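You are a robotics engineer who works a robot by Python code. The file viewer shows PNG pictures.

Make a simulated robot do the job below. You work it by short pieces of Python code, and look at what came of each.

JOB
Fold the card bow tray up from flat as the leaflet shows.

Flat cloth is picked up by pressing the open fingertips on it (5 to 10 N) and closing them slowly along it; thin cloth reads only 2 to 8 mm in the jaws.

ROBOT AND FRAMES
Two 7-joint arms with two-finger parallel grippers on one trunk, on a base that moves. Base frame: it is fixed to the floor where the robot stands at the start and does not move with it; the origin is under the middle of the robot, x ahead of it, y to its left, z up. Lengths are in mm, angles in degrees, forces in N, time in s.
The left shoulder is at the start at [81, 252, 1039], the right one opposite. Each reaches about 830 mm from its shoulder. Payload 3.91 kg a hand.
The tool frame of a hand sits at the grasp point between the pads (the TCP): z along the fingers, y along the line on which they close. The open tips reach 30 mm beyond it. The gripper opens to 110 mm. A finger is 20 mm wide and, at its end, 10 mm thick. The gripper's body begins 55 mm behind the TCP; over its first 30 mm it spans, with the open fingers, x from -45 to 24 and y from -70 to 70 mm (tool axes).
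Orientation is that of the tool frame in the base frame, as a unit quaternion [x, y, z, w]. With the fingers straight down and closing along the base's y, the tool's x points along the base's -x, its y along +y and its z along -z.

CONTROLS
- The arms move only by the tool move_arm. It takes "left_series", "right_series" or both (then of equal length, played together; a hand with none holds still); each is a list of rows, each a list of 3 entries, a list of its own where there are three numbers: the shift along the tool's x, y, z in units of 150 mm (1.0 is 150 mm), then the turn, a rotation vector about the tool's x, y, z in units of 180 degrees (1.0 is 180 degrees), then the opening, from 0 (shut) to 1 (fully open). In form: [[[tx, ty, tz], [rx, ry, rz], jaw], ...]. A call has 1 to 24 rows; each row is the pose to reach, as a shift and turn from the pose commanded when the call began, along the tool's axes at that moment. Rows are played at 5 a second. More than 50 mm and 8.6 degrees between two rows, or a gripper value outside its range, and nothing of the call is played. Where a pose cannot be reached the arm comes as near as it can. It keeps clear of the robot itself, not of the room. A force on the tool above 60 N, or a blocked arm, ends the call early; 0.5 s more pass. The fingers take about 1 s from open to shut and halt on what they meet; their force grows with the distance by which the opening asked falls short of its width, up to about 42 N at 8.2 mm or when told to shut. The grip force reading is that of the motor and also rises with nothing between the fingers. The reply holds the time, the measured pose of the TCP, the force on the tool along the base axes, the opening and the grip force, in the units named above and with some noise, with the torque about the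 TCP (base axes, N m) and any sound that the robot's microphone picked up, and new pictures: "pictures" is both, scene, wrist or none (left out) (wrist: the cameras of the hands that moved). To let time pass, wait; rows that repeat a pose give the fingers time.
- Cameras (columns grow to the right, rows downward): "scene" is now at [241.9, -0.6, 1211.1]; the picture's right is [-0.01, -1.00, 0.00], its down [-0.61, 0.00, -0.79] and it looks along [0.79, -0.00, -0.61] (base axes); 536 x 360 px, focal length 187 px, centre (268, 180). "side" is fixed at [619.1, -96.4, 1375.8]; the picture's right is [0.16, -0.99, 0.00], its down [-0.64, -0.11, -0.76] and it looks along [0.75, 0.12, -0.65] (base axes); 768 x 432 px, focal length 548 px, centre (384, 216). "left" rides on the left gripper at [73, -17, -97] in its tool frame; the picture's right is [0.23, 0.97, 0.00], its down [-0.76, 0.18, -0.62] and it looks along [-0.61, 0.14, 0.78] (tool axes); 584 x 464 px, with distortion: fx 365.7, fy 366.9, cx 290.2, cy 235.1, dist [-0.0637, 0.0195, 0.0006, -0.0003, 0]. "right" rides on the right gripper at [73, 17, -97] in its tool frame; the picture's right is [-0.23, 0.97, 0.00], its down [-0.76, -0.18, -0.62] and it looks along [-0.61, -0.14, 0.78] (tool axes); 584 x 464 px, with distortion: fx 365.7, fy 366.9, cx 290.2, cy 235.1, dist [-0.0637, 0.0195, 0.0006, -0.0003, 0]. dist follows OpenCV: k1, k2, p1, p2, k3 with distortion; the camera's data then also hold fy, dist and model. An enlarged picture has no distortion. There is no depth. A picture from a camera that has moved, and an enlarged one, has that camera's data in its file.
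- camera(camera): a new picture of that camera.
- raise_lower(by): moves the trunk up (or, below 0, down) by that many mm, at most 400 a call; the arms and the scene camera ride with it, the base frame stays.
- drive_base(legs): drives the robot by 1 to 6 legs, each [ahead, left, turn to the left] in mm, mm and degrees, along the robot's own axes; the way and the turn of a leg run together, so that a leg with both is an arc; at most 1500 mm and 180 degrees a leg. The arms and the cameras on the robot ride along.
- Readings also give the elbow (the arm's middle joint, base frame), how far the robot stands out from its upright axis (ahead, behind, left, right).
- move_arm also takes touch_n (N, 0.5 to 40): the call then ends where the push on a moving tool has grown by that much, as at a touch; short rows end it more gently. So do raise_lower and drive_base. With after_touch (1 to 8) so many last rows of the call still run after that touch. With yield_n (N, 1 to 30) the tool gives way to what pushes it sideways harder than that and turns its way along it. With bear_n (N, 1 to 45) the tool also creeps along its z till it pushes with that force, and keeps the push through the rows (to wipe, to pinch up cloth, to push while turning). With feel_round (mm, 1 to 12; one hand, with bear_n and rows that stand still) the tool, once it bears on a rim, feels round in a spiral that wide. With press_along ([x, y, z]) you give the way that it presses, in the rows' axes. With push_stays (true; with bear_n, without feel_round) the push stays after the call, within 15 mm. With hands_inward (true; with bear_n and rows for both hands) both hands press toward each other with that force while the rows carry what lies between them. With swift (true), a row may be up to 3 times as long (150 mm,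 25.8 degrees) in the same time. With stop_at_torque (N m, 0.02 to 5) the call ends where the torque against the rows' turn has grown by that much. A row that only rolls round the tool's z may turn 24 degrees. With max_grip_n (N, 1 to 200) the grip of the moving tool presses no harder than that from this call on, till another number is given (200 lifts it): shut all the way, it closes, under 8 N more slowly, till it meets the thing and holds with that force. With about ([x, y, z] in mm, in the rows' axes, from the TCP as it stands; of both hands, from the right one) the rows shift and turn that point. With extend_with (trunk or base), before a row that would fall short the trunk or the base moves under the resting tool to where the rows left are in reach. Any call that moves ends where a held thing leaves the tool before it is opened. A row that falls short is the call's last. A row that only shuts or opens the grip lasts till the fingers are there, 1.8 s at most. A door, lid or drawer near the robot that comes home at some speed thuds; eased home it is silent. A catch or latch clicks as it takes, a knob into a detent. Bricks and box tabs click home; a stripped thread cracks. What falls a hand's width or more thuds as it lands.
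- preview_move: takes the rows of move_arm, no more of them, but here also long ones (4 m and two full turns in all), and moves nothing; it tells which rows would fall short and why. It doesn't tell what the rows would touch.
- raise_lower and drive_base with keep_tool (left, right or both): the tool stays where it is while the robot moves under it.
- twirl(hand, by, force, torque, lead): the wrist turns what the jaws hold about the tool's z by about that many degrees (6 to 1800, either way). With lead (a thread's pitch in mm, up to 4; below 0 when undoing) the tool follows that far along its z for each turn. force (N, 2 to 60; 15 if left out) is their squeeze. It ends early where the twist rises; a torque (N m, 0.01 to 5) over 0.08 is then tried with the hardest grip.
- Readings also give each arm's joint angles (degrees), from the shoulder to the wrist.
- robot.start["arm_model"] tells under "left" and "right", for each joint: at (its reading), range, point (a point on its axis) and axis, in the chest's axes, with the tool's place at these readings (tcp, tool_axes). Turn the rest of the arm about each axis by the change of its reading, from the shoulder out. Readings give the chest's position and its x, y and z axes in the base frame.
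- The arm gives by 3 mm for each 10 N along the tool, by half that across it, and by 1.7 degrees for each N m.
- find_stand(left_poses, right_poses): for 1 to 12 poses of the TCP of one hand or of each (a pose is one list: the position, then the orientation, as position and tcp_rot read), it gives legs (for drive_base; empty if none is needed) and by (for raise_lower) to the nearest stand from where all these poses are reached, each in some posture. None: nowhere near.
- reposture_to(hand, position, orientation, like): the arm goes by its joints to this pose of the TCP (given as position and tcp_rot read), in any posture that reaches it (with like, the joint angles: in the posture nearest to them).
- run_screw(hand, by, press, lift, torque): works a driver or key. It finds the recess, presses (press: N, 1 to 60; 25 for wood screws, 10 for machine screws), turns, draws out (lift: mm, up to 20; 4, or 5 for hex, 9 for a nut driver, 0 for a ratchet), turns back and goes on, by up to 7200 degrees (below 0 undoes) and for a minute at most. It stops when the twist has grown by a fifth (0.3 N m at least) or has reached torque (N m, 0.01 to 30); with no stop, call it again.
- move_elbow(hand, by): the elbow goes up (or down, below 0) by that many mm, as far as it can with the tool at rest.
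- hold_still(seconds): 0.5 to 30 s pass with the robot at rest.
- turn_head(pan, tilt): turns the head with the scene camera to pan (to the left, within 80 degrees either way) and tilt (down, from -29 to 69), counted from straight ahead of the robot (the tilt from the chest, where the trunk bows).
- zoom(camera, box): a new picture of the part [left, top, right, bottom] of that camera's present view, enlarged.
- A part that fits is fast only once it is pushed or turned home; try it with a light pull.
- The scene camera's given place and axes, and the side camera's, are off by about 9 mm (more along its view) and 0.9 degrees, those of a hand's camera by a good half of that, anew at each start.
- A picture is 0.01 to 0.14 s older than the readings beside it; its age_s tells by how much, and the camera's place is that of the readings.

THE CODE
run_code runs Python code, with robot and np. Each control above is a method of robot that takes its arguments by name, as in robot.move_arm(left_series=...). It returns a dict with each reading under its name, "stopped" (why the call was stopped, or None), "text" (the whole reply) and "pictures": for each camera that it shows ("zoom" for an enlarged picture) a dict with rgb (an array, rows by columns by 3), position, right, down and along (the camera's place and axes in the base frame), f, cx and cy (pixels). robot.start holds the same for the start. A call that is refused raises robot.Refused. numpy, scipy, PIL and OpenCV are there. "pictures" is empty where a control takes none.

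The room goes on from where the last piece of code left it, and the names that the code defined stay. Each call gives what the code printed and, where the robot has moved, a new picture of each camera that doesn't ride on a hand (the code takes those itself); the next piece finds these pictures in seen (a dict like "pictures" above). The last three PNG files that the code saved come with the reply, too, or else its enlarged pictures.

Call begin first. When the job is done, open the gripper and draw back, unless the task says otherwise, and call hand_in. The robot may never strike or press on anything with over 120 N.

Request:
begin()

```text
The code runs in /workdir/runs/start0.
time: 0.0
left_position: [488.5, 217.3, 999.1]
left_tcp_rot: [0.0, 1.0, -0.001, 0.0]
left_contact_force: [0.4, -0.3, 0.7]
left_wrist_torque: [0.0, -0.01, 0.0]
left_width: 109.9
left_gripper_force: 0.1
left_joint angles: [127.5, 43.2, -68.6, 105.5, -80.3, 112.3, -115.2]
left_elbow: [339.6, 458.6, 1066.7]
right_position: [348.8, -110.0, 1064.7]
right_tcp_rot: [0.0, 1.0, -0.001, 0.0]
right_contact_force: [-0.9, 0.7, -0.5]
right_wrist_torque: [-0.01, 0.03, 0.0]
right_width: 110.2
right_gripper_force: 0.1
right_joint angles: [134.3, 27.1, -58.5, 120.0, -61.2, 115.2, -77.8]
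right_elbow: [377.6, -382.0, 1111.7]
trunk travel left (down, up): [-300.0, 214.0]
robot x, y, heading: [-0.9, -1.3, 0.2]
stands out: [538.0, 316.0, 535.0, 454.0]
chest position: [65.3, -0.5, 1050.2]
chest axes: [[0.8328, 0.0, -0.5536], [0.0, 1.0, 0.0], [0.5536, 0.0, 0.8328]]
head pan, tilt: [-0.3, 37.5]
at 0 s; pictures: scene, side
```

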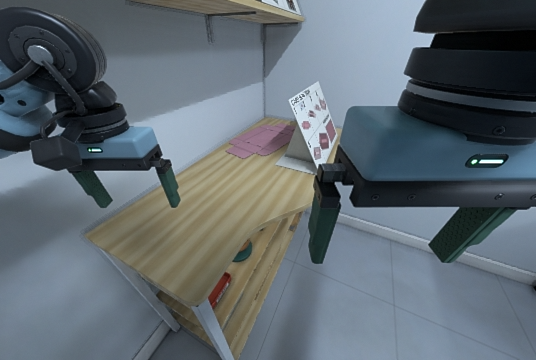

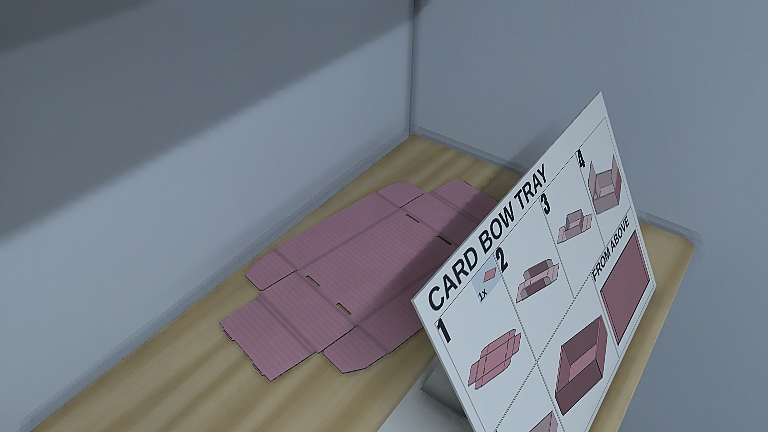

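```python
import json
from PIL import Image
print({k:(v if k not in('pictures',) else list(v)) for k,v in robot.start.items()})
def save(p,n): Image.fromarray(p['rgb']).save(n)
a=robot.zoom(camera='side',box=[400,80,680,432]); save(a['pictures']['zoom'],'a.png'); print(a['text'])
a=robot.zoom(camera='side',box=[200,160,520,400]); save(a['pictures']['zoom'],'b.png')
a=robot.zoom(camera='scene',box=[200,70,360,190]); save(a['pictures']['zoom'],'c.png')
print({k:v for k,v in a['pictures']['zoom'].items() if k!='rgb'})
```

```text
{'stopped': None, 'text': 'time: 0.0\nleft_position: [488.5, 217.3, 999.1]\nleft_tcp_rot: [0.0, 1.0, -0.001, 0.0]\nleft_contact_force: [0.4, -0.3, 0.7]\nleft_wrist_torque: [0.0, -0.01, 0.0]\nleft_width: 109.9\nleft_gripper_force: 0.1\nleft_joint angles: [127.5, 43.2, -68.6, 105.5, -80.3, 112.3, -115.2]\nleft_elbow: [339.6, 458.6, 1066.7]\nright_position: [348.8, -110.0, 1064.7]\nright_tcp_rot: [0.0, 1.0, -0.001, 0.0]\nright_contact_force: [-0.9, 0.7, -0.5]\nright_wrist_torque: [-0.01, 0.03, 0.0]\nright_width: 110.2\nright_gripper_force: 0.1\nright_joint angles: [134.3, 27.1, -58.5, 120.0, -61.2, 115.2, -77.8]\nright_elbow: [377.6, -382.0, 1111.7]\ntrunk travel left (down, up): [-300.0, 214.0]\nrobot x, y, heading: [-0.9, -1.3, 0.2]\nstands out: [538.0, 316.0, 535.0, 454.0]\nchest position: [65.3, -0.5, 1050.2]\nchest axes: [[0.8328, 0.0, -0.5536], [0.0, 1.0, 0.0], [0.5536, 0.0, 0.8328]]\nhead pan, tilt: [-0.3, 37.5]', 'time': 0.0, 'left_position': [488.5, 217.3, 999.1], 'left_tcp_rot': [0.0, 1.0, -0.001, 0.0], 'left_contact_force': [0.4, -0.3, 0.7], 'left_wrist_torque': [0.0, -0.01, 0.0], 'left_width': 109.9, 'left_gripper_force': 0.1, 'left_joint angles': [127.5, 43.2, -68.6, 105.5, -80.3, 112.3, -115.2], 'left_elbow': [339.6, 458.6, 1066.7], 'right_position':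 [348.8, -110.0, 1064.7], 'right_tcp_rot': [0.0, 1.0, -0.001, 0.0], 'right_contact_force': [-0.9, 0.7, -0.5], 'right_wrist_torque': [-0.01, 0.03, 0.0], 'right_width': 110.2, 'right_gripper_force': 0.1, 'right_joint angles': [134.3, 27.1, -58.5, 120.0, -61.2, 115.2, -77.8], 'right_elbow': [377.6, -382.0, 1111.7], 'trunk travel left (down, up)': [-300.0, 214.0], 'robot x, y, heading': [-0.9, -1.3, 0.2], 'stands out': [538.0, 316.0, 535.0, 454.0], 'chest position': [65.3, -0.5, 1050.2], 'chest axes': [[0.8328, 0.0, -0.5536], [0.0, 1.0, 0.0], [0.5536, 0.0, 0.8328]], 'head pan, tilt': [-0.3, 37.5], 'pictures': ['scene', 'right', 'left', 'side'], 'arm_model': {'left': {'at': [127.53, 43.24, -68.59, 105.47, -80.26, 112.32, -115.24], 'range': [[-66.0, 170.0], [-23.0, 147.0], [-147.0, 147.0], [2.0, 144.0], [-164.0, 164.0], [-115.0, 115.0], [-172.0, 172.0]], 'point': [[20.0, 182.0, 0.0], [20.0, 252.0, 0.0], [77.7, 320.4, 44.3], [220.8, 459.6, 168.0], [251.5, 391.8, 238.9], [276.3, 217.1, 350.7], [306.8, 217.1, 304.9]], 'axis': [[0.0, -1.0, 0.0], [-0.6091, 0.0, 0.7931], [-0.5778, -0.685, -0.4438], [0.7654, -0.266, -0.586], [-0.119, 0.8364, -0.5351], [0.7528, 0.4274, 0.5006], [-0.5536, -0.0002, 0.8328]], 'slides': [False, False, False, False, False, False, False], 'tcp': [381.5, 217.1, 192.4], 'tool_axes': [[-0.8327, -0.001, -0.5536], [-0.001, 1.0, -0.0004], [0.5536, 0.0002, -0.8328]]}, 'right': {'at': [134.3, 27.1, -58.48, 120.02, -61.24, 115.16, -77.8], 'range': [[-66.0, 170.0], [-23.0, 147.0], [-147.0, 147.0], [2.0, 144.0], [-164.0, 164.0], [-115.0, 115.0], [-172.0, 172.0]], 'point': [[20.0, -182.0, 0.0], [20.0, -252.0, 0.0], [83.6, -297.5, 62.1], [229.4, -380.9, 226.3], [205.9, -294.3, 276.5], [123.5, -109.4, 328.2], [154.0, -109.5, 282.4]], 'axis': [[0.0, -1.0, 0.0], [0.6984, 0.0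, -0.7157], [0.6371, -0.4556, 0.6217], [-0.7658, -0.4654, 0.4437], [-0.3943, 0.885, 0.2477], [-0.8138, -0.211, -0.5415], [0.5541, -0.0005, -0.8325]], 'slides': [False, False, False, False, False, False, False], 'tcp': [228.8, -109.5, 170.1], 'tool_axes': [[-0.8325, 0.0003, -0.5541], [0.0005, 1.0, -0.0003], [0.5541, -0.0005, -0.8325]]}}}
1.23 times; it has an f, cx and cy of its own
{'position': array([ 2.4190e+02, -6.0000e-01,  1.2111e+03]), 'right': array([-0.006, -1.   ,  0.   ]), 'down': array([-0.6089,  0.0037, -0.7932]), 'along': array([ 0.7932, -0.0048, -0.609 ]), 'f': 560.8, 'cx': 232.0, 'cy': 330.0, 'age_s': 0.087}
at 0 s; pictures: a.png, b.png, c.png
```

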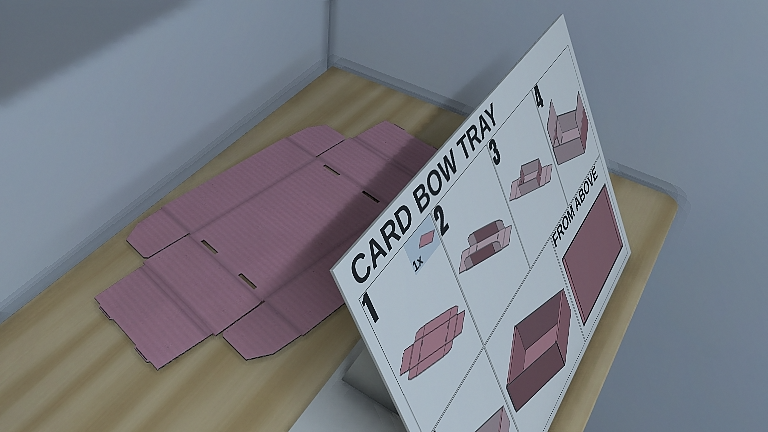

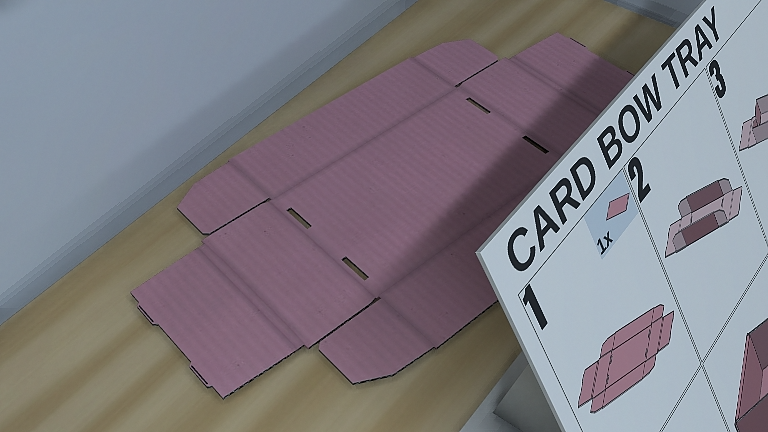

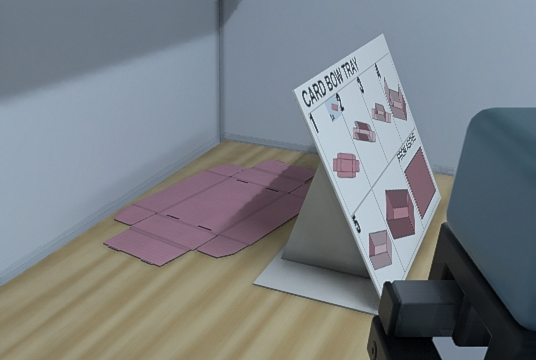

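```python
import cv2
from scipy.spatial.transform import Rotation as Rot
np.set_printoptions(precision=1,suppress=True,linewidth=150)
def ray(p,u,v):
    if p.get('dist') is not None and np.any(p['dist']):
        K=np.array([[p['f'],0,p['cx']],[0,p.get('fy',p['f']),p['cy']],[0,0,1.]])
        x,y=cv2.undistortPoints(np.array([[[u,v]]],float),K,np.array(p['dist'],float))[0,0]
    else:
        x=(u-p['cx'])/p['f']; y=(v-p['cy'])/p.get('fy',p['f'])
    d=np.array(p['right'])*x+np.array(p['down'])*y+np.array(p['along'])
    return np.array(p['position'],float),d/np.linalg.norm(d)
def onz(p,u,v,z):
    o,d=ray(p,u,v); return o+d*(z-o[2])/d[2]
def tri(obs):
    A=np.zeros((3,3));b=np.zeros(3);R=[]
    for p,u,v in obs:
        o,d=ray(p,u,v);M=np.eye(3)-np.outer(d,d);A+=M;b+=M@o;R.append((o,M))
    x=np.linalg.solve(A,b); return x,[round(float(np.linalg.norm(M@(x-o))),1) for o,M in R]
def proj(p,X):
    X=np.atleast_2d(X)-np.array(p['position'])
    c=np.stack([X@np.array(p['right']),X@np.array(p['down']),X@np.array(p['along'])],1)
    x=c[:,0]/c[:,2];y=c[:,1]/c[:,2]
    if p.get('dist') is not None:
        k1,k2,p1,p2,k3=p['dist'];r2=x*x+y*y;g=1+k1*r2+k2*r2*r2+k3*r2**3
        x,y=x*g+2*p1*x*y+p2*(r2+2*x*x),y*g+p1*(r2+2*y*y)+2*p2*x*y
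    return np.stack([x*p['f']+p['cx'],y*p.get('fy',p['f'])+p['cy']],1)
sc=a['pictures']['zoom']
sd=robot.zoom(camera='side',box=[200,160,520,400])['pictures']['zoom']
for n,(u,v,u2,v2) in dict(a=(104,244,132,293),b=(161,265,223,398),c=(114,218,178,208),d=(218,257,353,383)).items():
    print(n,tri([(sc,u,v),(sd,u2,v2)]))
S0=robot.start['pictures']
print({k:v for k,v in S0['left'].items() if k!='rgb'})
print(tri([(sc,221,141),(S0['side'],411,134)]),tri([(sc,384,34),(S0['side'],601,92)]),tri([(sc,293,90),(S0['side'],412,299)]))
save(S0['left'],'a.png');save(S0['right'],'b.png')
r=robot.turn_head(pan=-50,tilt=35); save(r['pictures']['scene'],'c.png')
```

```text
a (array([1067. ,  209.2,  759.8]), [3.1, 3.1])
b (array([982.9, 106. , 769.1]), [2.8, 2.8])
c (array([1159.6,  206.5,  760.7]), [2.1, 2.1])
d (array([1011.7,   19.5,  766. ]), [2.8, 2.8])
{'position': array([ 415.4,  199.4, 1096.8]), 'right': array([-0.2,  1. , -0. ]), 'down': array([0.8, 0.2, 0.6]), 'along': array([ 0.6,  0.1, -0.8]), 'f': 365.7, 'cx': 290.2, 'cy': 235.1, 'fy': 366.9, 'dist': array([-0.1,  0. ,  0. , -0. ,  0. ]), 'model': 'radial', 'age_s': 0.072}
(array([1672.4,   17.5,  721.1]), [1.4, 1.4]) (array([1331.4, -274.2, 1024.7]), [1.7, 1.7]) (array([ 911.2,  -72.3, 1040.2]), [1.5, 1.5])
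at 2 s; pictures: scene, side, a.png, b.png, c.png
```

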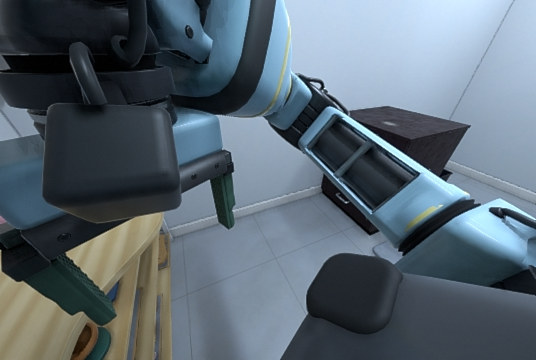

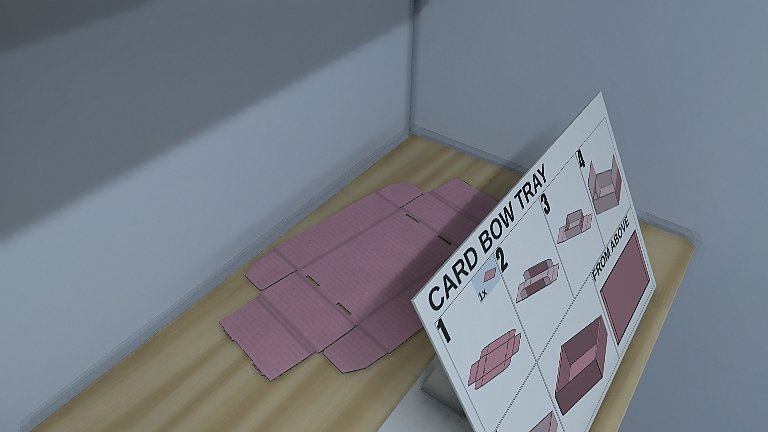

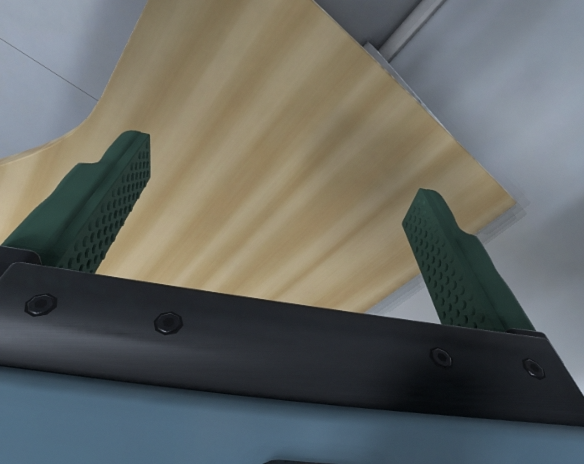

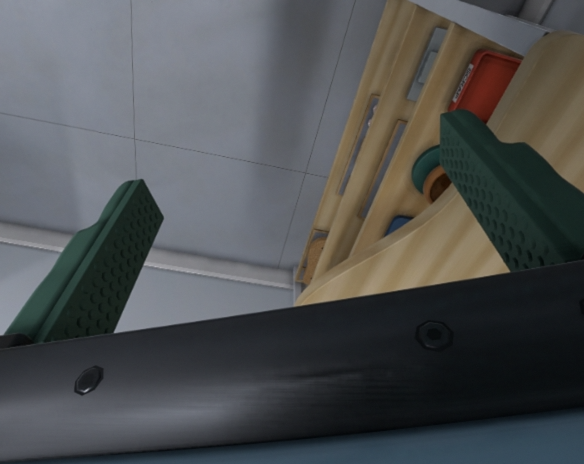

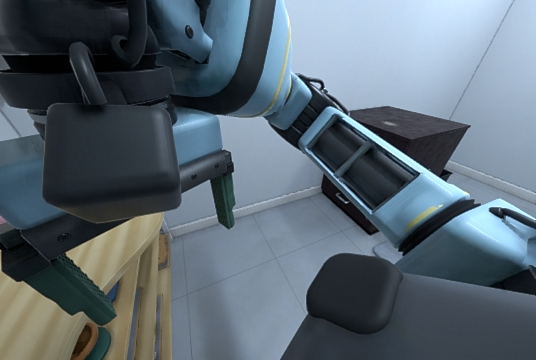

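```python
def topview(p,z,x0,x1,y0,y1,s=1.0,grid=100):
    # up = +x, left = +y
    H=int((x1-x0)*s);W=int((y1-y0)*s)
    X,Y=np.meshgrid(x1-np.arange(H)/s,y1-np.arange(W)/s,indexing='ij')
    P=np.stack([X.ravel(),Y.ravel(),np.full(X.size,z)],1)
    uv=proj(p,P); bad=((P-np.array(p['position']))@np.array(p['along']))<10; uv[bad]=-10
    im=cv2.remap(p['rgb'],uv[:,0].reshape(H,W).astype('f4'),uv[:,1].reshape(H,W).astype('f4'),cv2.INTER_LINEAR)
    if grid:
        for x in range(int(np.ceil(x0/grid)*grid),int(x1),grid):
            r=int((x1-x)*s);cv2.line(im,(0,r),(W,r),(0,255,255),1);cv2.putText(im,str(x),(0,r-2),0,.4,(255,255,0),1)
        for y in range(int(np.ceil(y0/grid)*grid),int(y1),grid):
            c=int((y1-y)*s);cv2.line(im,(c,0),(c,H),(0,255,255),1);cv2.putText(im,str(y),(c+2,12),0,.4,(255,255,0),1)
    return im
Image.fromarray(np.hstack([topview(S0['scene'],760,200,1700,-600,700,.55),topview(S0['side'],760,200,1700,-600,700,.55)])).save('a.png')
for n,uv in dict(c1=(84,235),c2=(197,303),c3=(250,232),c4=(310,207),c5=(263,116)).items(): print(n,onz(S0['scene'],*uv,760))
for n,uv in dict(leg=(233,357),leg2=(176,331),wallR=(534,287),wallL=(340,218)).items(): print(n,onz(S0['scene'],*uv,0))
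p=r['pictures']['scene']
for uv in [(175,235),(320,195),(362,233),(448,170),(535,205)]: print(uv,onz(p,*uv,0))
r2=robot.turn_head(pan=-80,tilt=25); save(r2['pictures']['scene'],'b.png')
r3=robot.turn_head(pan=0,tilt=5); save(r3['pictures']['scene'],'c.png')
```

```text
c1 [573.9 524.6 760. ]
c2 [399.3 150.  760. ]
c3 [581.4  49.7 760. ]
c4 [ 680.7 -143.4  760. ]
c5 [1581.4   27.1  760. ]
leg [435.7 165.    0. ]
leg2 [536.7 474.6   0. ]
wallR [  738.7 -1625.      0. ]
wallL [1290.8 -612.7    0. ]
(175, 235) [1398.4 -339.7    0. ]
(320, 195) [  746.2 -1537.3     0. ]
(362, 233) [  262.9 -1318.6     0. ]
(448, 170) [ -230.4 -2981.4     0. ]
(535, 205) [ -888.3 -2715.6     0. ]
at 5 s; pictures: scene, side, a.png, b.png, c.png
```

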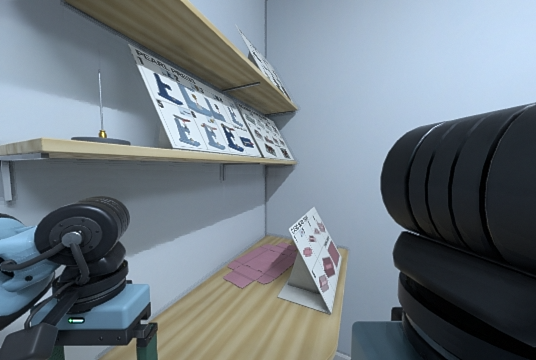

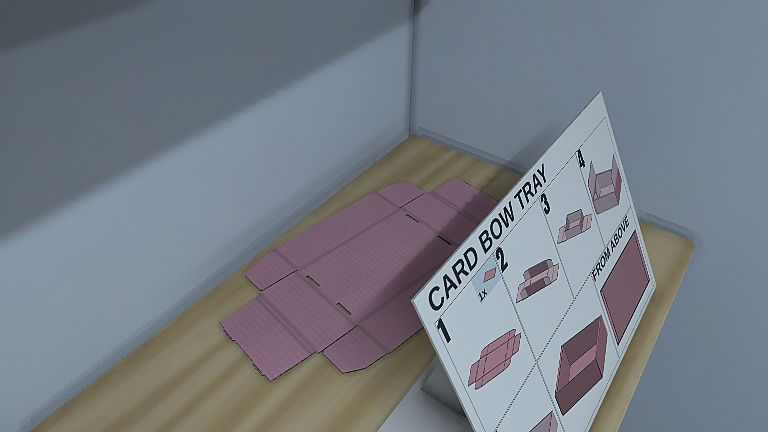

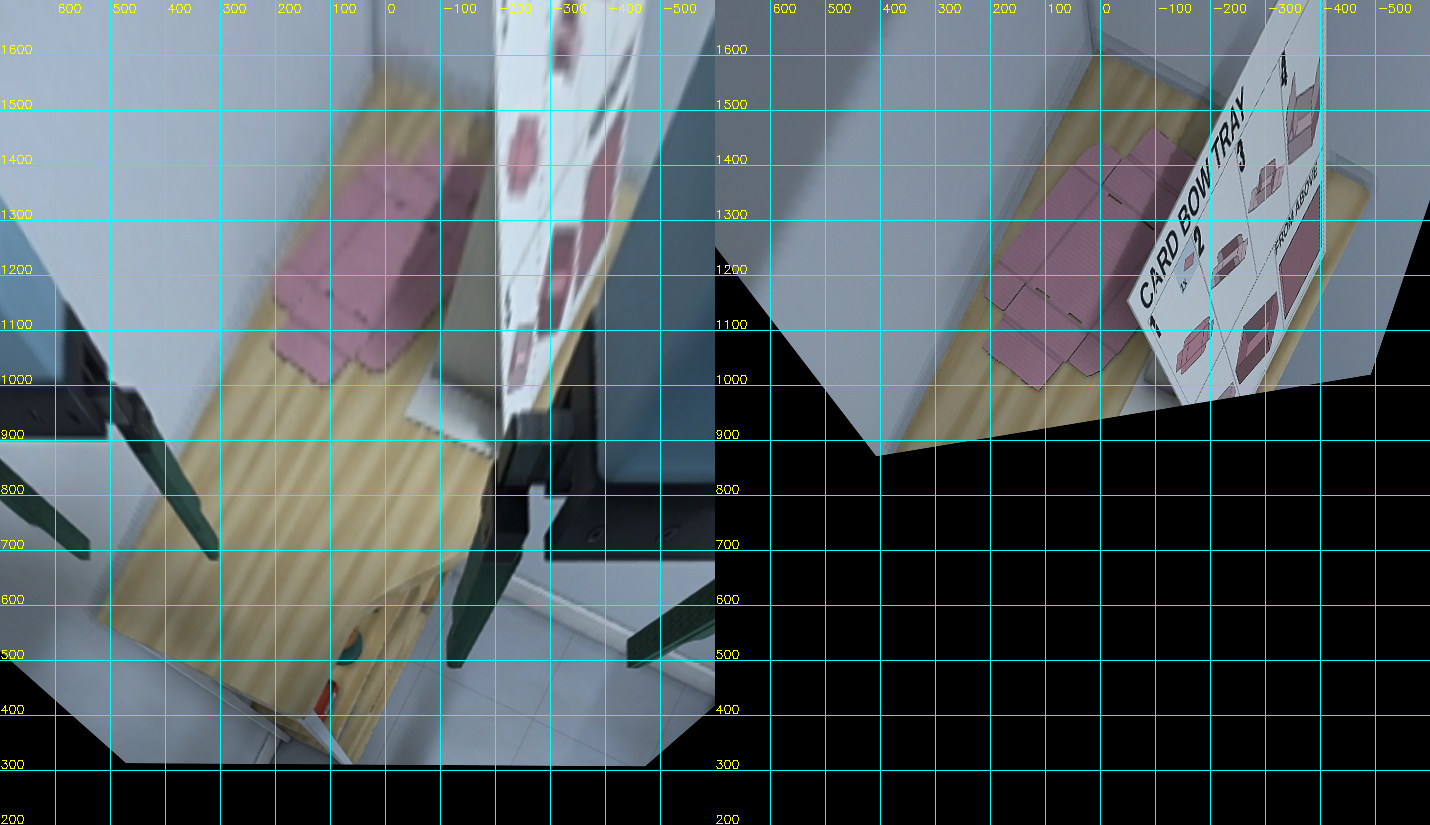

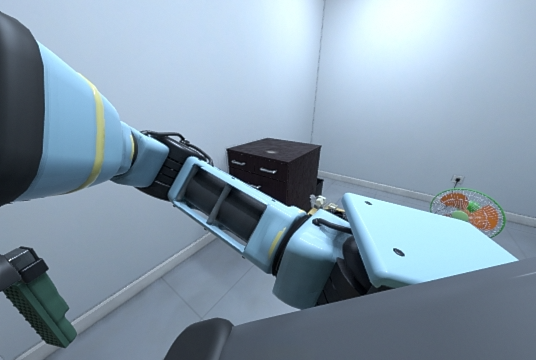

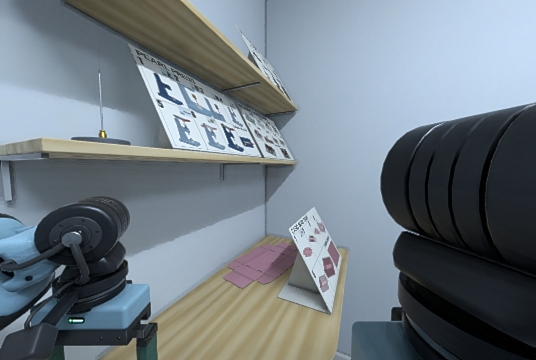

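```python
robot.turn_head(pan=0,tilt=30)
r=robot.drive_base(legs=[[0,-600,0],[400,-100,0],[0,0,63]])
print(r['text'])
```

```text
time: 16.9
left_position: [431.8, -169.4, 999.2]
left_tcp_rot: [-0.517, 0.856, 0.0, 0.0]
left_contact_force: [-0.8, 0.5, 0.0]
left_wrist_torque: [0.01, 0.01, -0.01]
left_width: 109.9
left_gripper_force: 0.0
left_joint angles: [127.5, 43.3, -68.6, 105.5, -80.3, 112.3, -115.2]
left_elbow: [150.9, -184.0, 1065.6]
right_position: [657.1, -445.8, 1066.0]
right_tcp_rot: [-0.517, 0.856, 0.0, -0.001]
right_contact_force: [0.5, 0.3, 0.0]
right_wrist_torque: [0.02, 0.0, -0.02]
right_width: 110.2
right_gripper_force: 0.0
right_joint angles: [134.3, 27.1, -58.5, 120.0, -61.2, 115.2, -77.8]
right_elbow: [908.5, -540.7, 1110.1]
trunk travel left (down, up): [-300.0, 214.0]
robot x, y, heading: [395.0, -704.0, 62.3]
stands out: [538.0, 316.0, 535.0, 454.0]
chest position: [427.6, -646.6, 1051.1]
chest axes: [[0.3873, 0.7373, -0.5536], [-0.8853, 0.4651, 0.0001], [0.2575, 0.49, 0.8328]]
head pan, tilt: [0.0, 30.1]
at 17 s; pictures: scene, side
```

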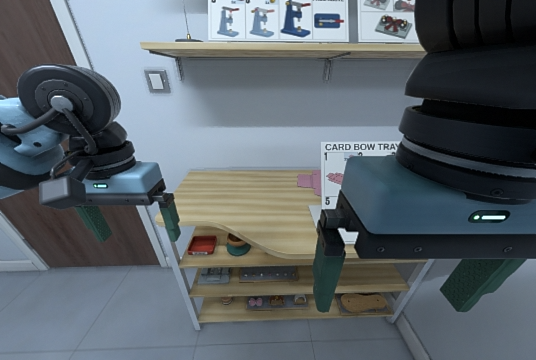

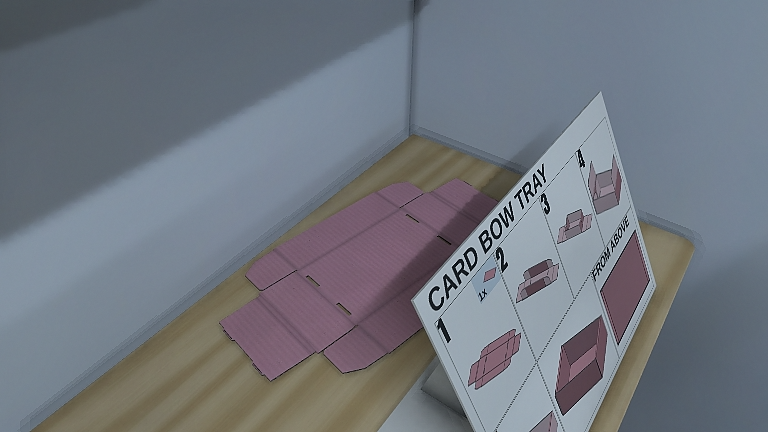

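```python
from scipy.spatial.transform import Slerp
TH=np.radians(-26.6); O=np.array([574.,525,0])
RD=Rot.from_euler('z',TH)
def b2d(p): return RD.inv().apply(np.array(p,float)-O)
def d2b(p): return RD.apply(np.array(p,float))+O
ST={}
def upd(r):
    for k,v in r.items():
        if k!='pictures': ST[k]=v
    return r
upd(r)
def pose(h): return b2d(ST[h+'_position']), RD.inv()*Rot.from_quat(ST[h+'_tcp_rot'])
def force(h): return RD.inv().apply(ST[h+'_contact_force'])
def ori(z,y):
    z=np.array(z,float);z/=np.linalg.norm(z);y=np.array(y,float);y-=z*(y@z);y/=np.linalg.norm(y)
    return Rot.from_matrix(np.stack([np.cross(y,z),y,z],1))
JAW={'left':1.,'right':1.}
def show(hs=('left','right')):
    if ST.get('stopped'): print('STOPPED:',ST['stopped'])
    for h in hs:
        p,R=pose(h);M=R.as_matrix()
        print(h,'p',p,'z',np.round(M[:,2],2).tolist(),'y',np.round(M[:,1],2).tolist(),'F',force(h),'w',ST[h+'_width'],'g',ST[h+'_gripper_force'],'elb',b2d(ST[h+'_elbow']).round(),'q',np.round(ST[h+'_joint angles']).astype(int).tolist())
    for l in ST['text'].split('\n'):
        if not l.startswith(('left_','right_','trunk travel','robot x','stands out','chest ','head pan')): print('  ',l)
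def interp(p0,R0,j0,wps,step,rstep):
    out=[]
    for w in wps:
        p1=p0 if w[0] is None else np.array(w[0],float); R1=R0 if len(w)<2 or w[1] is None else w[1]; j1=j0 if len(w)<3 or w[2] is None else w[2]/110.
        ang=np.degrees((R0.inv()*R1).magnitude())
        n=max(1,int(np.ceil(np.linalg.norm(p1-p0)/step-1e-6)),int(np.ceil(ang/rstep-1e-6)))
        rv=(R0.inv()*R1).as_rotvec()
        for i in range(1,n+1): out.append((p0+(p1-p0)*i/n,R0*Rot.from_rotvec(rv*i/n),j0+(j1-j0)*i/n))
        p0,R0,j0=p1,R1,j1
    return out
CMD={'left':None,'right':None}
def cmd(h): return CMD[h] if CMD[h] is not None else pose(h)
def rows(h,pts):
    p0,R0=cmd(h)
    return [[(R0.inv().apply(p-p0)/150).tolist(),((R0.inv()*R).as_rotvec()/np.pi).tolist(),float(np.clip(j,0,1))] for p,R,j in pts]
PIC={}
def mv(left=None,right=None,step=35,rstep=7.5,quiet=False,pics=None,**kw):
    P={}
    for h,w in(('left',left),('right',right)):
        if w is not None: P[h]=interp(*cmd(h),JAW[h],w,step,rstep)
    n=max(len(v) for v in P.values())
    for h in P: P[h]+= [P[h][-1]]*(n-len(P[h]))
    for i in range(0,n,24):
        a={h+'_series':rows(h,P[h][i:i+24]) for h in P}
        if pics and i+24>=n: a['pictures']=pics
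        r=upd(robot.move_arm(**a,**kw))
        for h in P:
            p,R,j=P[h][i:i+24][-1]; JAW[h]=j
            pm,Rm=pose(h)
            ok=(not r['stopped']) and np.linalg.norm(pm-p)<8 and not any(k in kw for k in('bear_n','yield_n'))
            CMD[h]=(p,R) if ok else None
        if r['stopped']: break
    PIC.update(r['pictures'])
    if not quiet: show(list(P))
    return r
def pv(left=None,right=None):
    a={}
    for h,w in(('left',left),('right',right)):
        if w is not None: a[h+'_series']=rows(h,interp(*cmd(h),JAW[h],w,1e4,170))
    print(robot.preview_move(**a)['text'])
def resync(): CMD['left']=CMD['right']=None
show()
DOWN=ori([0,0,-1],[-1,0,0])
mv(right=[([560,-780,830],DOWN)])
```

```text
left p [ 183.8 -684.6  999.2] z [0.0, 0.0, -1.0] y [-1.0, 0.02, 0.0] F [-0.9  0.1  0. ] w 109.9 g 0.0 elb [ -61. -823. 1066.] q [128, 43, -69, 106, -80, 112, -115]
right p [ 509.  -830.8 1066. ] z [-0.0, -0.0, -1.0] y [-1.0, 0.02, 0.0] F [0.3 0.5 0. ] w 110.2 g 0.0 elb [ 776. -803. 1110.] q [134, 27, -58, 120, -61, 115, -78]
   time: 16.9
right p [ 559.4 -777.3  829.2] z [0.0, -0.0, -1.0] y [-1.0, 0.0, -0.0] F [ 0.6 -0.6  1. ] w 110.2 g 0.1 elb [ 857. -847. 1022.] q [120, 44, -90, 128, -94, 90, -97]
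   time: 18.9
   right joints allow a turn about the tool's z of: [270.0, -70.0]
at 19 s; pictures: scene, side
```

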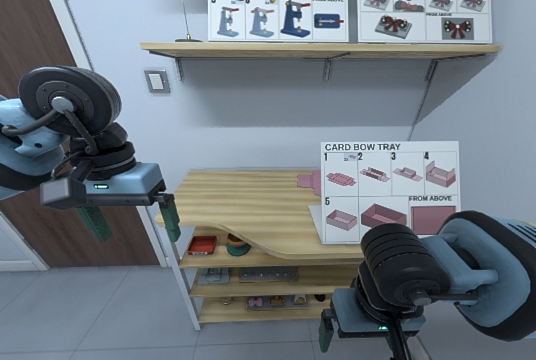

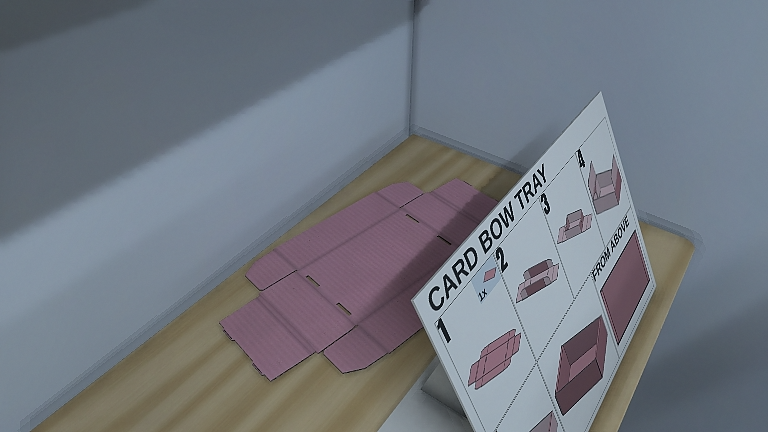

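```python
mv(right=[([500,-800,740],DOWN)])
r=upd(robot.turn_head(pan=-28,tilt=28))
p=r['pictures']['scene']
save(p,'a.png')
z=robot.zoom(camera='scene',box=[208,140,348,250])['pictures']['zoom'];save(z,'b.png')
```

```text
right p [ 499.2 -797.5  738.5] z [0.0, -0.0, -1.0] y [-1.0, 0.0, -0.0] F [-0.5 -0.4  0. ] w 110.2 g 0.0 elb [ 804. -813.  970.] q [111, 32, -98, 124, -107, 84, -88]
   time: 20.2
   right joints allow a turn about the tool's z of: [270.0, -90.0]
at 22 s; pictures: scene, side, a.png, b.png
```

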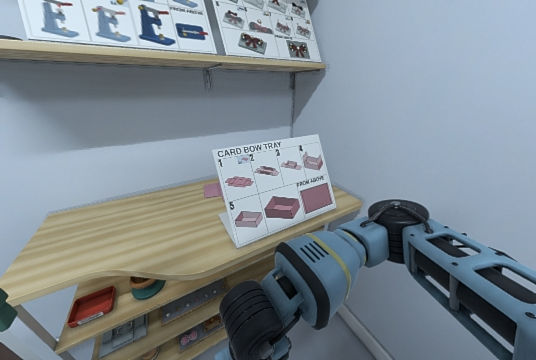

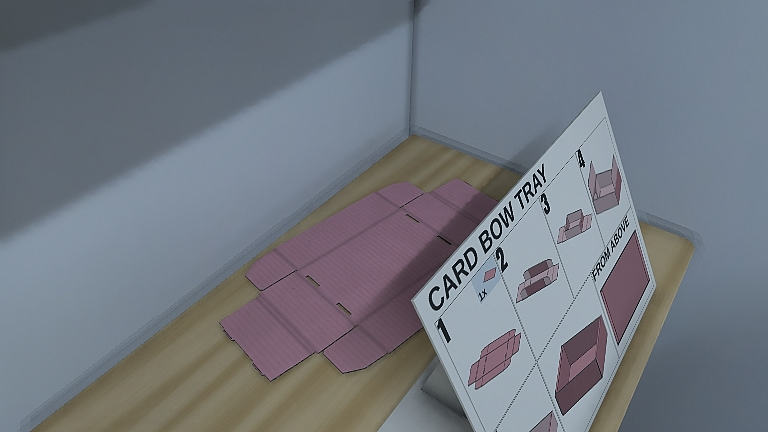

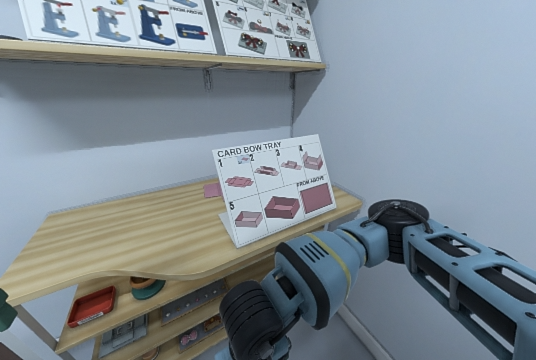

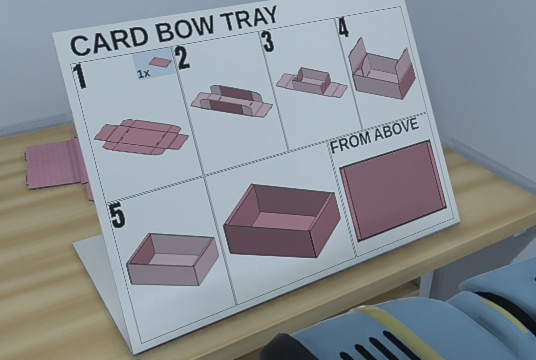

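```python
def zm(cam,box,n=None,up=1):
    z=robot.zoom(camera=cam,box=[float(b) for b in box])['pictures']['zoom']
    if n:
        im=Image.fromarray(z['rgb'])
        if up!=1: im=im.resize((int(im.width*up),int(im.height*up)),Image.LANCZOS)
        im.save(n)
    return z
zm('scene',[222,145,300,197],'a.png',2)
zm('scene',[262,135,340,187],'b.png',2)
zm('scene',[228,175,338,240],'c.png',2)
```

```text
at 22 s; pictures: a.png, b.png, c.png
```

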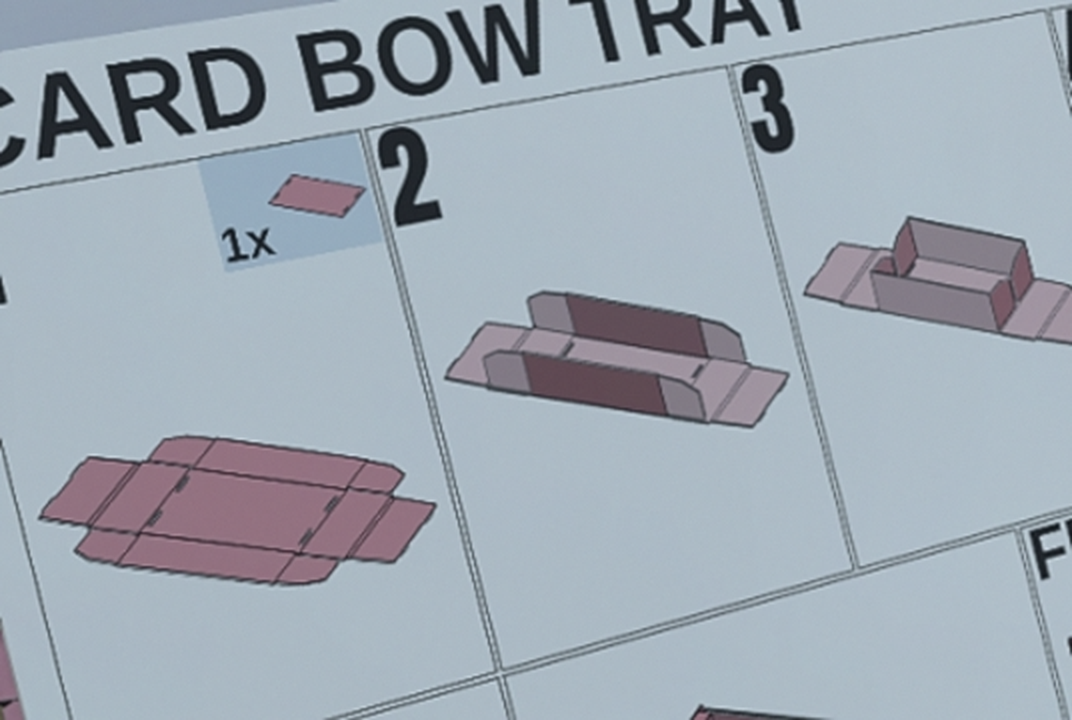

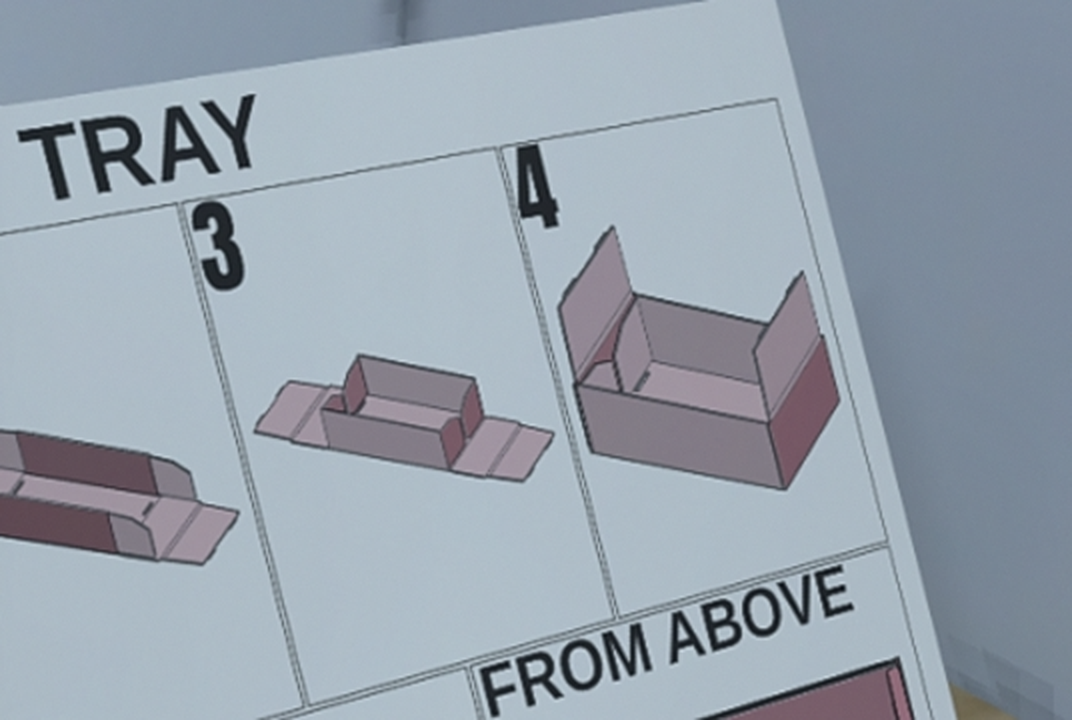

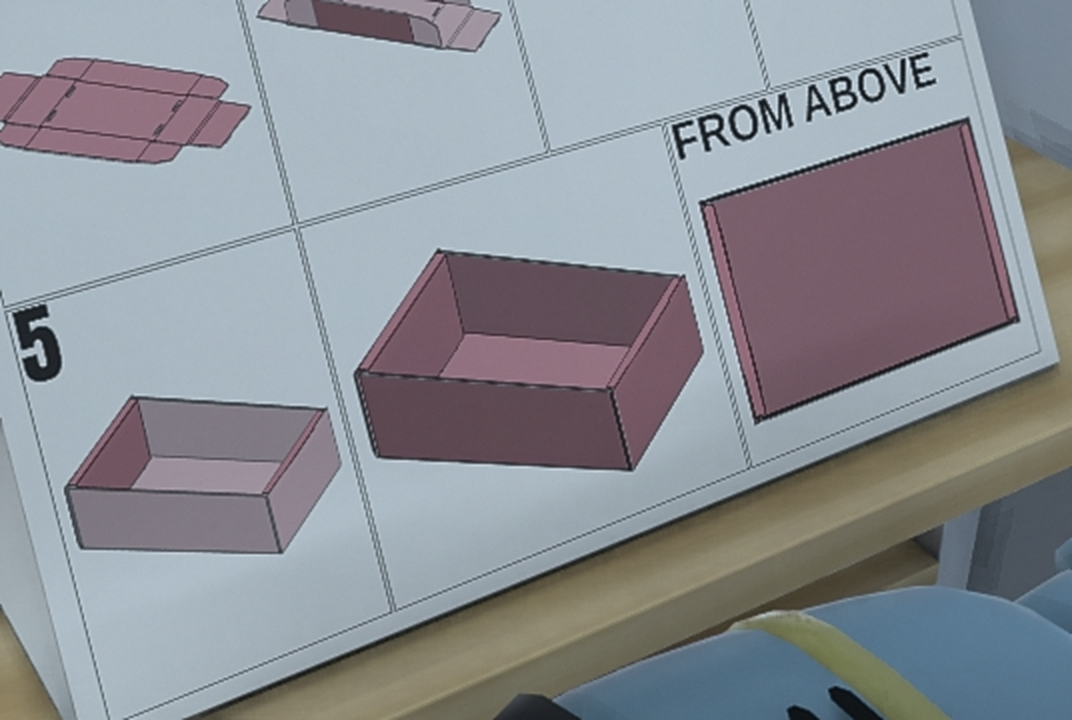

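```python
def topd(p,z,u0,u1,v0,v1,s=1.0,grid=50):
    H=int((v1-v0)*s);W=int((u1-u0)*s)
    V,U=np.meshgrid(v1-np.arange(H)/s,u0+np.arange(W)/s,indexing='ij')
    P=d2b(np.stack([U.ravel(),V.ravel(),np.full(U.size,z)],1))
    uv=proj(p,P); bad=((P-np.array(p['position']))@np.array(p['along']))<10; uv[bad]=-10
    im=cv2.remap(p['rgb'],uv[:,0].reshape(H,W).astype('f4'),uv[:,1].reshape(H,W).astype('f4'),cv2.INTER_LINEAR)
    if grid:
        ov=im.copy()
        for v in range(int(np.ceil(v0/grid)*grid),int(v1),grid):
            r=int((v1-v)*s);cv2.line(ov,(0,r),(W,r),(0,255,255),1);cv2.putText(im,str(v),(0,r-2),0,.4,(255,255,0),1);cv2.putText(ov,str(v),(0,r-2),0,.4,(255,255,0),1)
        for u in range(int(np.ceil(u0/grid)*grid),int(u1),grid):
            c=int((u-u0)*s);cv2.line(ov,(c,0),(c,H),(0,255,255),1);cv2.putText(im,str(u),(c+2,12),0,.4,(255,255,0),1);cv2.putText(ov,str(u),(c+2,12),0,.4,(255,255,0),1)
        im=cv2.addWeighted(im,.7,ov,.3,0)
    return im
def sv(im,n): Image.fromarray(im).save(n)
def trid(obs):
    x,e=tri(obs); return b2d(x),e
def onzd(p,u,v,z): return b2d(onz(p,u,v,z))
p3=r3['pictures']['scene']
print('shelf front right',trid([(p,326,66),(p3,296,162)]))
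print('leaflet TL',trid([(p,211,149),(sc,293,90),(S0['side'],412,299)]),'TR',trid([(p,318,134),(sc,384,34),(S0['side'],601,92)]))
print('stand back left',trid([(p,218,214),(sc,252,284)]))
print('desk BL',trid([(p,48,214),(S0['scene'],84,235)]))
print('card corner',trid([(p,205,198),(sc,161,265),(sd,223,398)]))
sv(topd(sd,760,500,1120,-400,50,2),'a.png')
sv(topd(p,760,-100,1200,-650,100,1),'b.png')
print(b2d(S0['side']['position']))
```

```text
shelf front right (array([1134.8, -225.1, 1281.7]), [2.8, 2.8])
leaflet TL (array([ 560.1, -386.3, 1045.2]), [2.8, 3.3, 4.1]) TR (array([ 989.7, -384. , 1038.4]), [4.0, 5.9, 8.3])
stand back left (array([ 555.5, -346.5,  775.3]), [1.0, 1.0])
desk BL (array([ -5.5, -44.6, 786.9]), [4.6, 4.6])
card corner (array([ 544.6, -197.4,  773.1]), [8.5, 2.8, 7.7])
[ 318.6 -535.4 1375.8]
at 22 s; pictures: a.png, b.png
```

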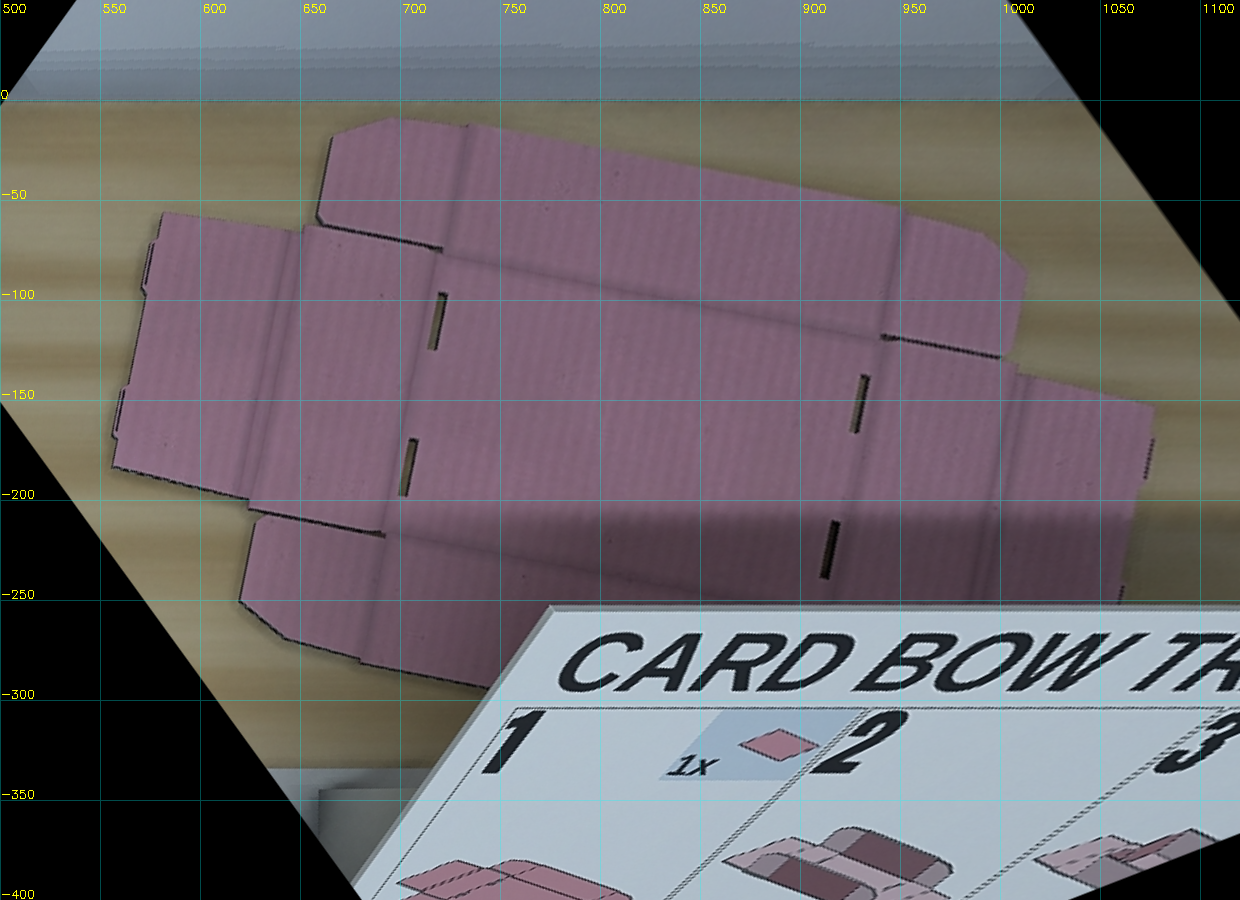

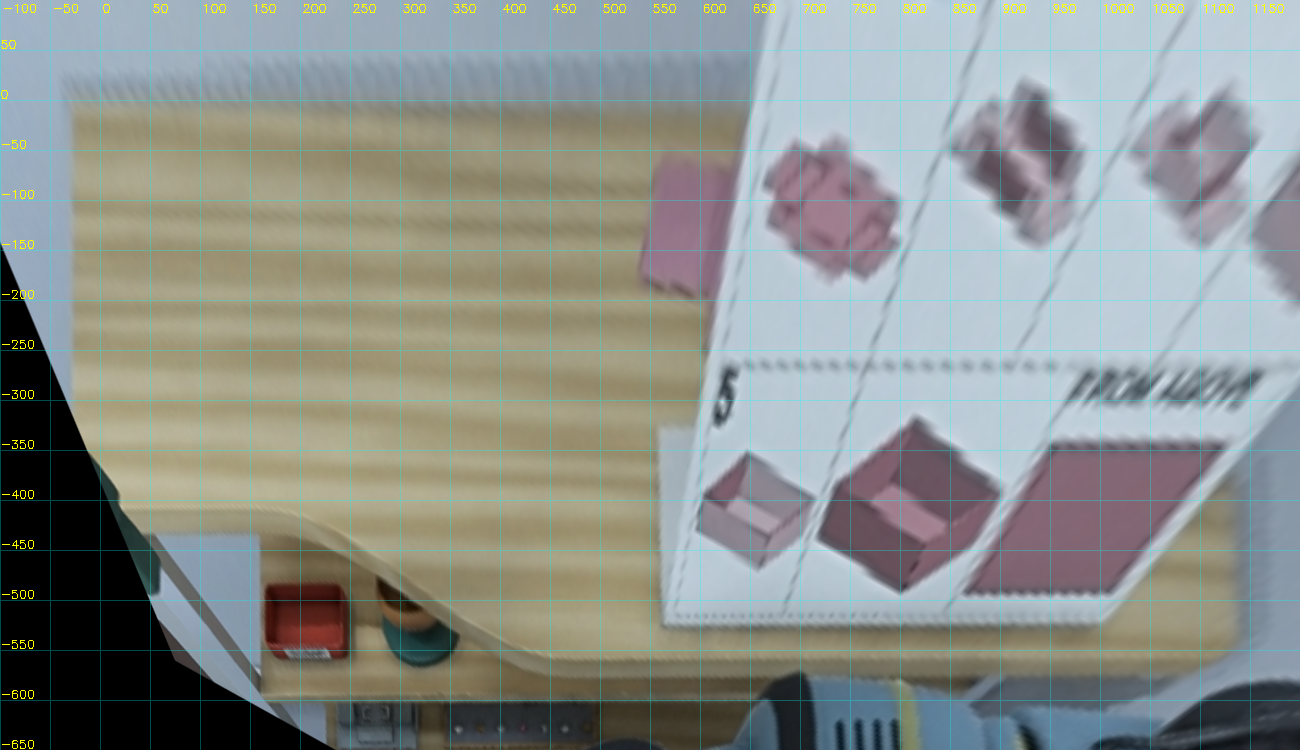

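```python
upd(robot.turn_head(pan=0,tilt=40))
mv(right=[([560,-850,900],DOWN)])
def rob():
    x,y,h=ST['robot x, y, heading']; print('robot',b2d([x,y,0])[:2],'heading rel wall',round(h-63.4,1),'chest',b2d(ST['chest position']),'stands',ST['stands out'],'trunk',ST['trunk travel left (down, up)'])
rob()
pv(left=[([250,-600,900],DOWN),([250,-500,850],DOWN),([250,-400,850],DOWN)])
def posel(p,R): return list(map(float,d2b(p)))+list(map(float,(RD*R).as_quat()))
print(robot.find_stand(left_poses=[posel([590,-125,800],ori([.5,.3,-.8],[-.3,.5,0]))]))
```

```text
right p [ 559.2 -849.4  898.9] z [0.0, 0.0, -1.0] y [-1.0, 0.0, -0.0] F [0.1 0.7 0.5] w 110.2 g 0.0 elb [ 866. -851. 1059.] q [126, 45, -82, 141, -81, 95, -85]
   time: 24.5
   right joints allow a turn about the tool's z of: [260.0, -90.0]
robot [  390.2 -1179.1] heading rel wall -1.1 chest [  393.8 -1112.7  1051.2] stands [538.0, 315.0, 535.0, 535.0] trunk [-300.0, 214.0]
left hand would fall short: row 3 (row 3: the arm is stretched; short by 58.0 mm and 0.0 degrees; no clear posture reaches the last pose from here; it does with the base 100.0 mm ahead and 0.0 to the left and the trunk moved by -150.0; with extend_with the robot looks for a place from which the rows are in reach)
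{'stopped': None, 'text': 'legs: [[450.0, -150.0, 0.0]]\nby: 0.0', 'legs': [[450.0, -150.0, 0.0]], 'by': 0.0, 'pictures': {}}
at 24 s; pictures: scene, side
```

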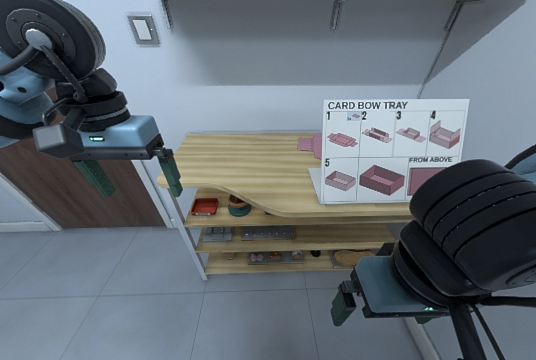

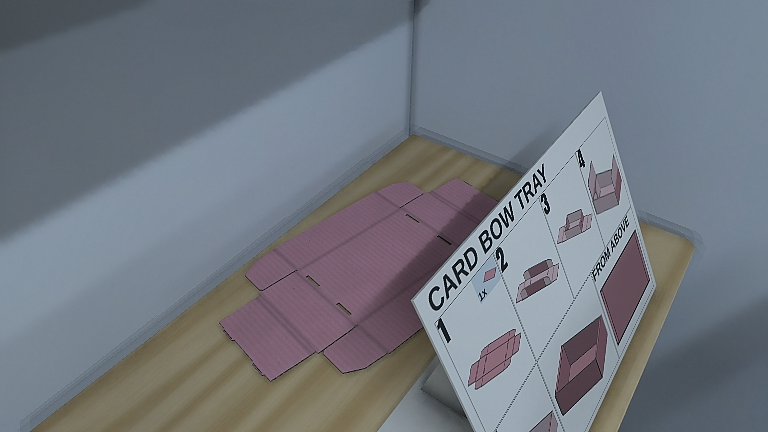

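```python
p=seen['scene']
print('leg',onzd(p,207,280,0))
r=upd(robot.turn_head(pan=0,tilt=69)); p=r['pictures']['scene']
print(b2d(p['position']))
sv(topd(p,0,-200,1000,-1500,-200,.7,100),'a.png')
```

```text
leg [  31.2 -445.     0. ]
[ 395.8 -971.6 1169.2]
at 26 s; pictures: scene, side, a.png
```

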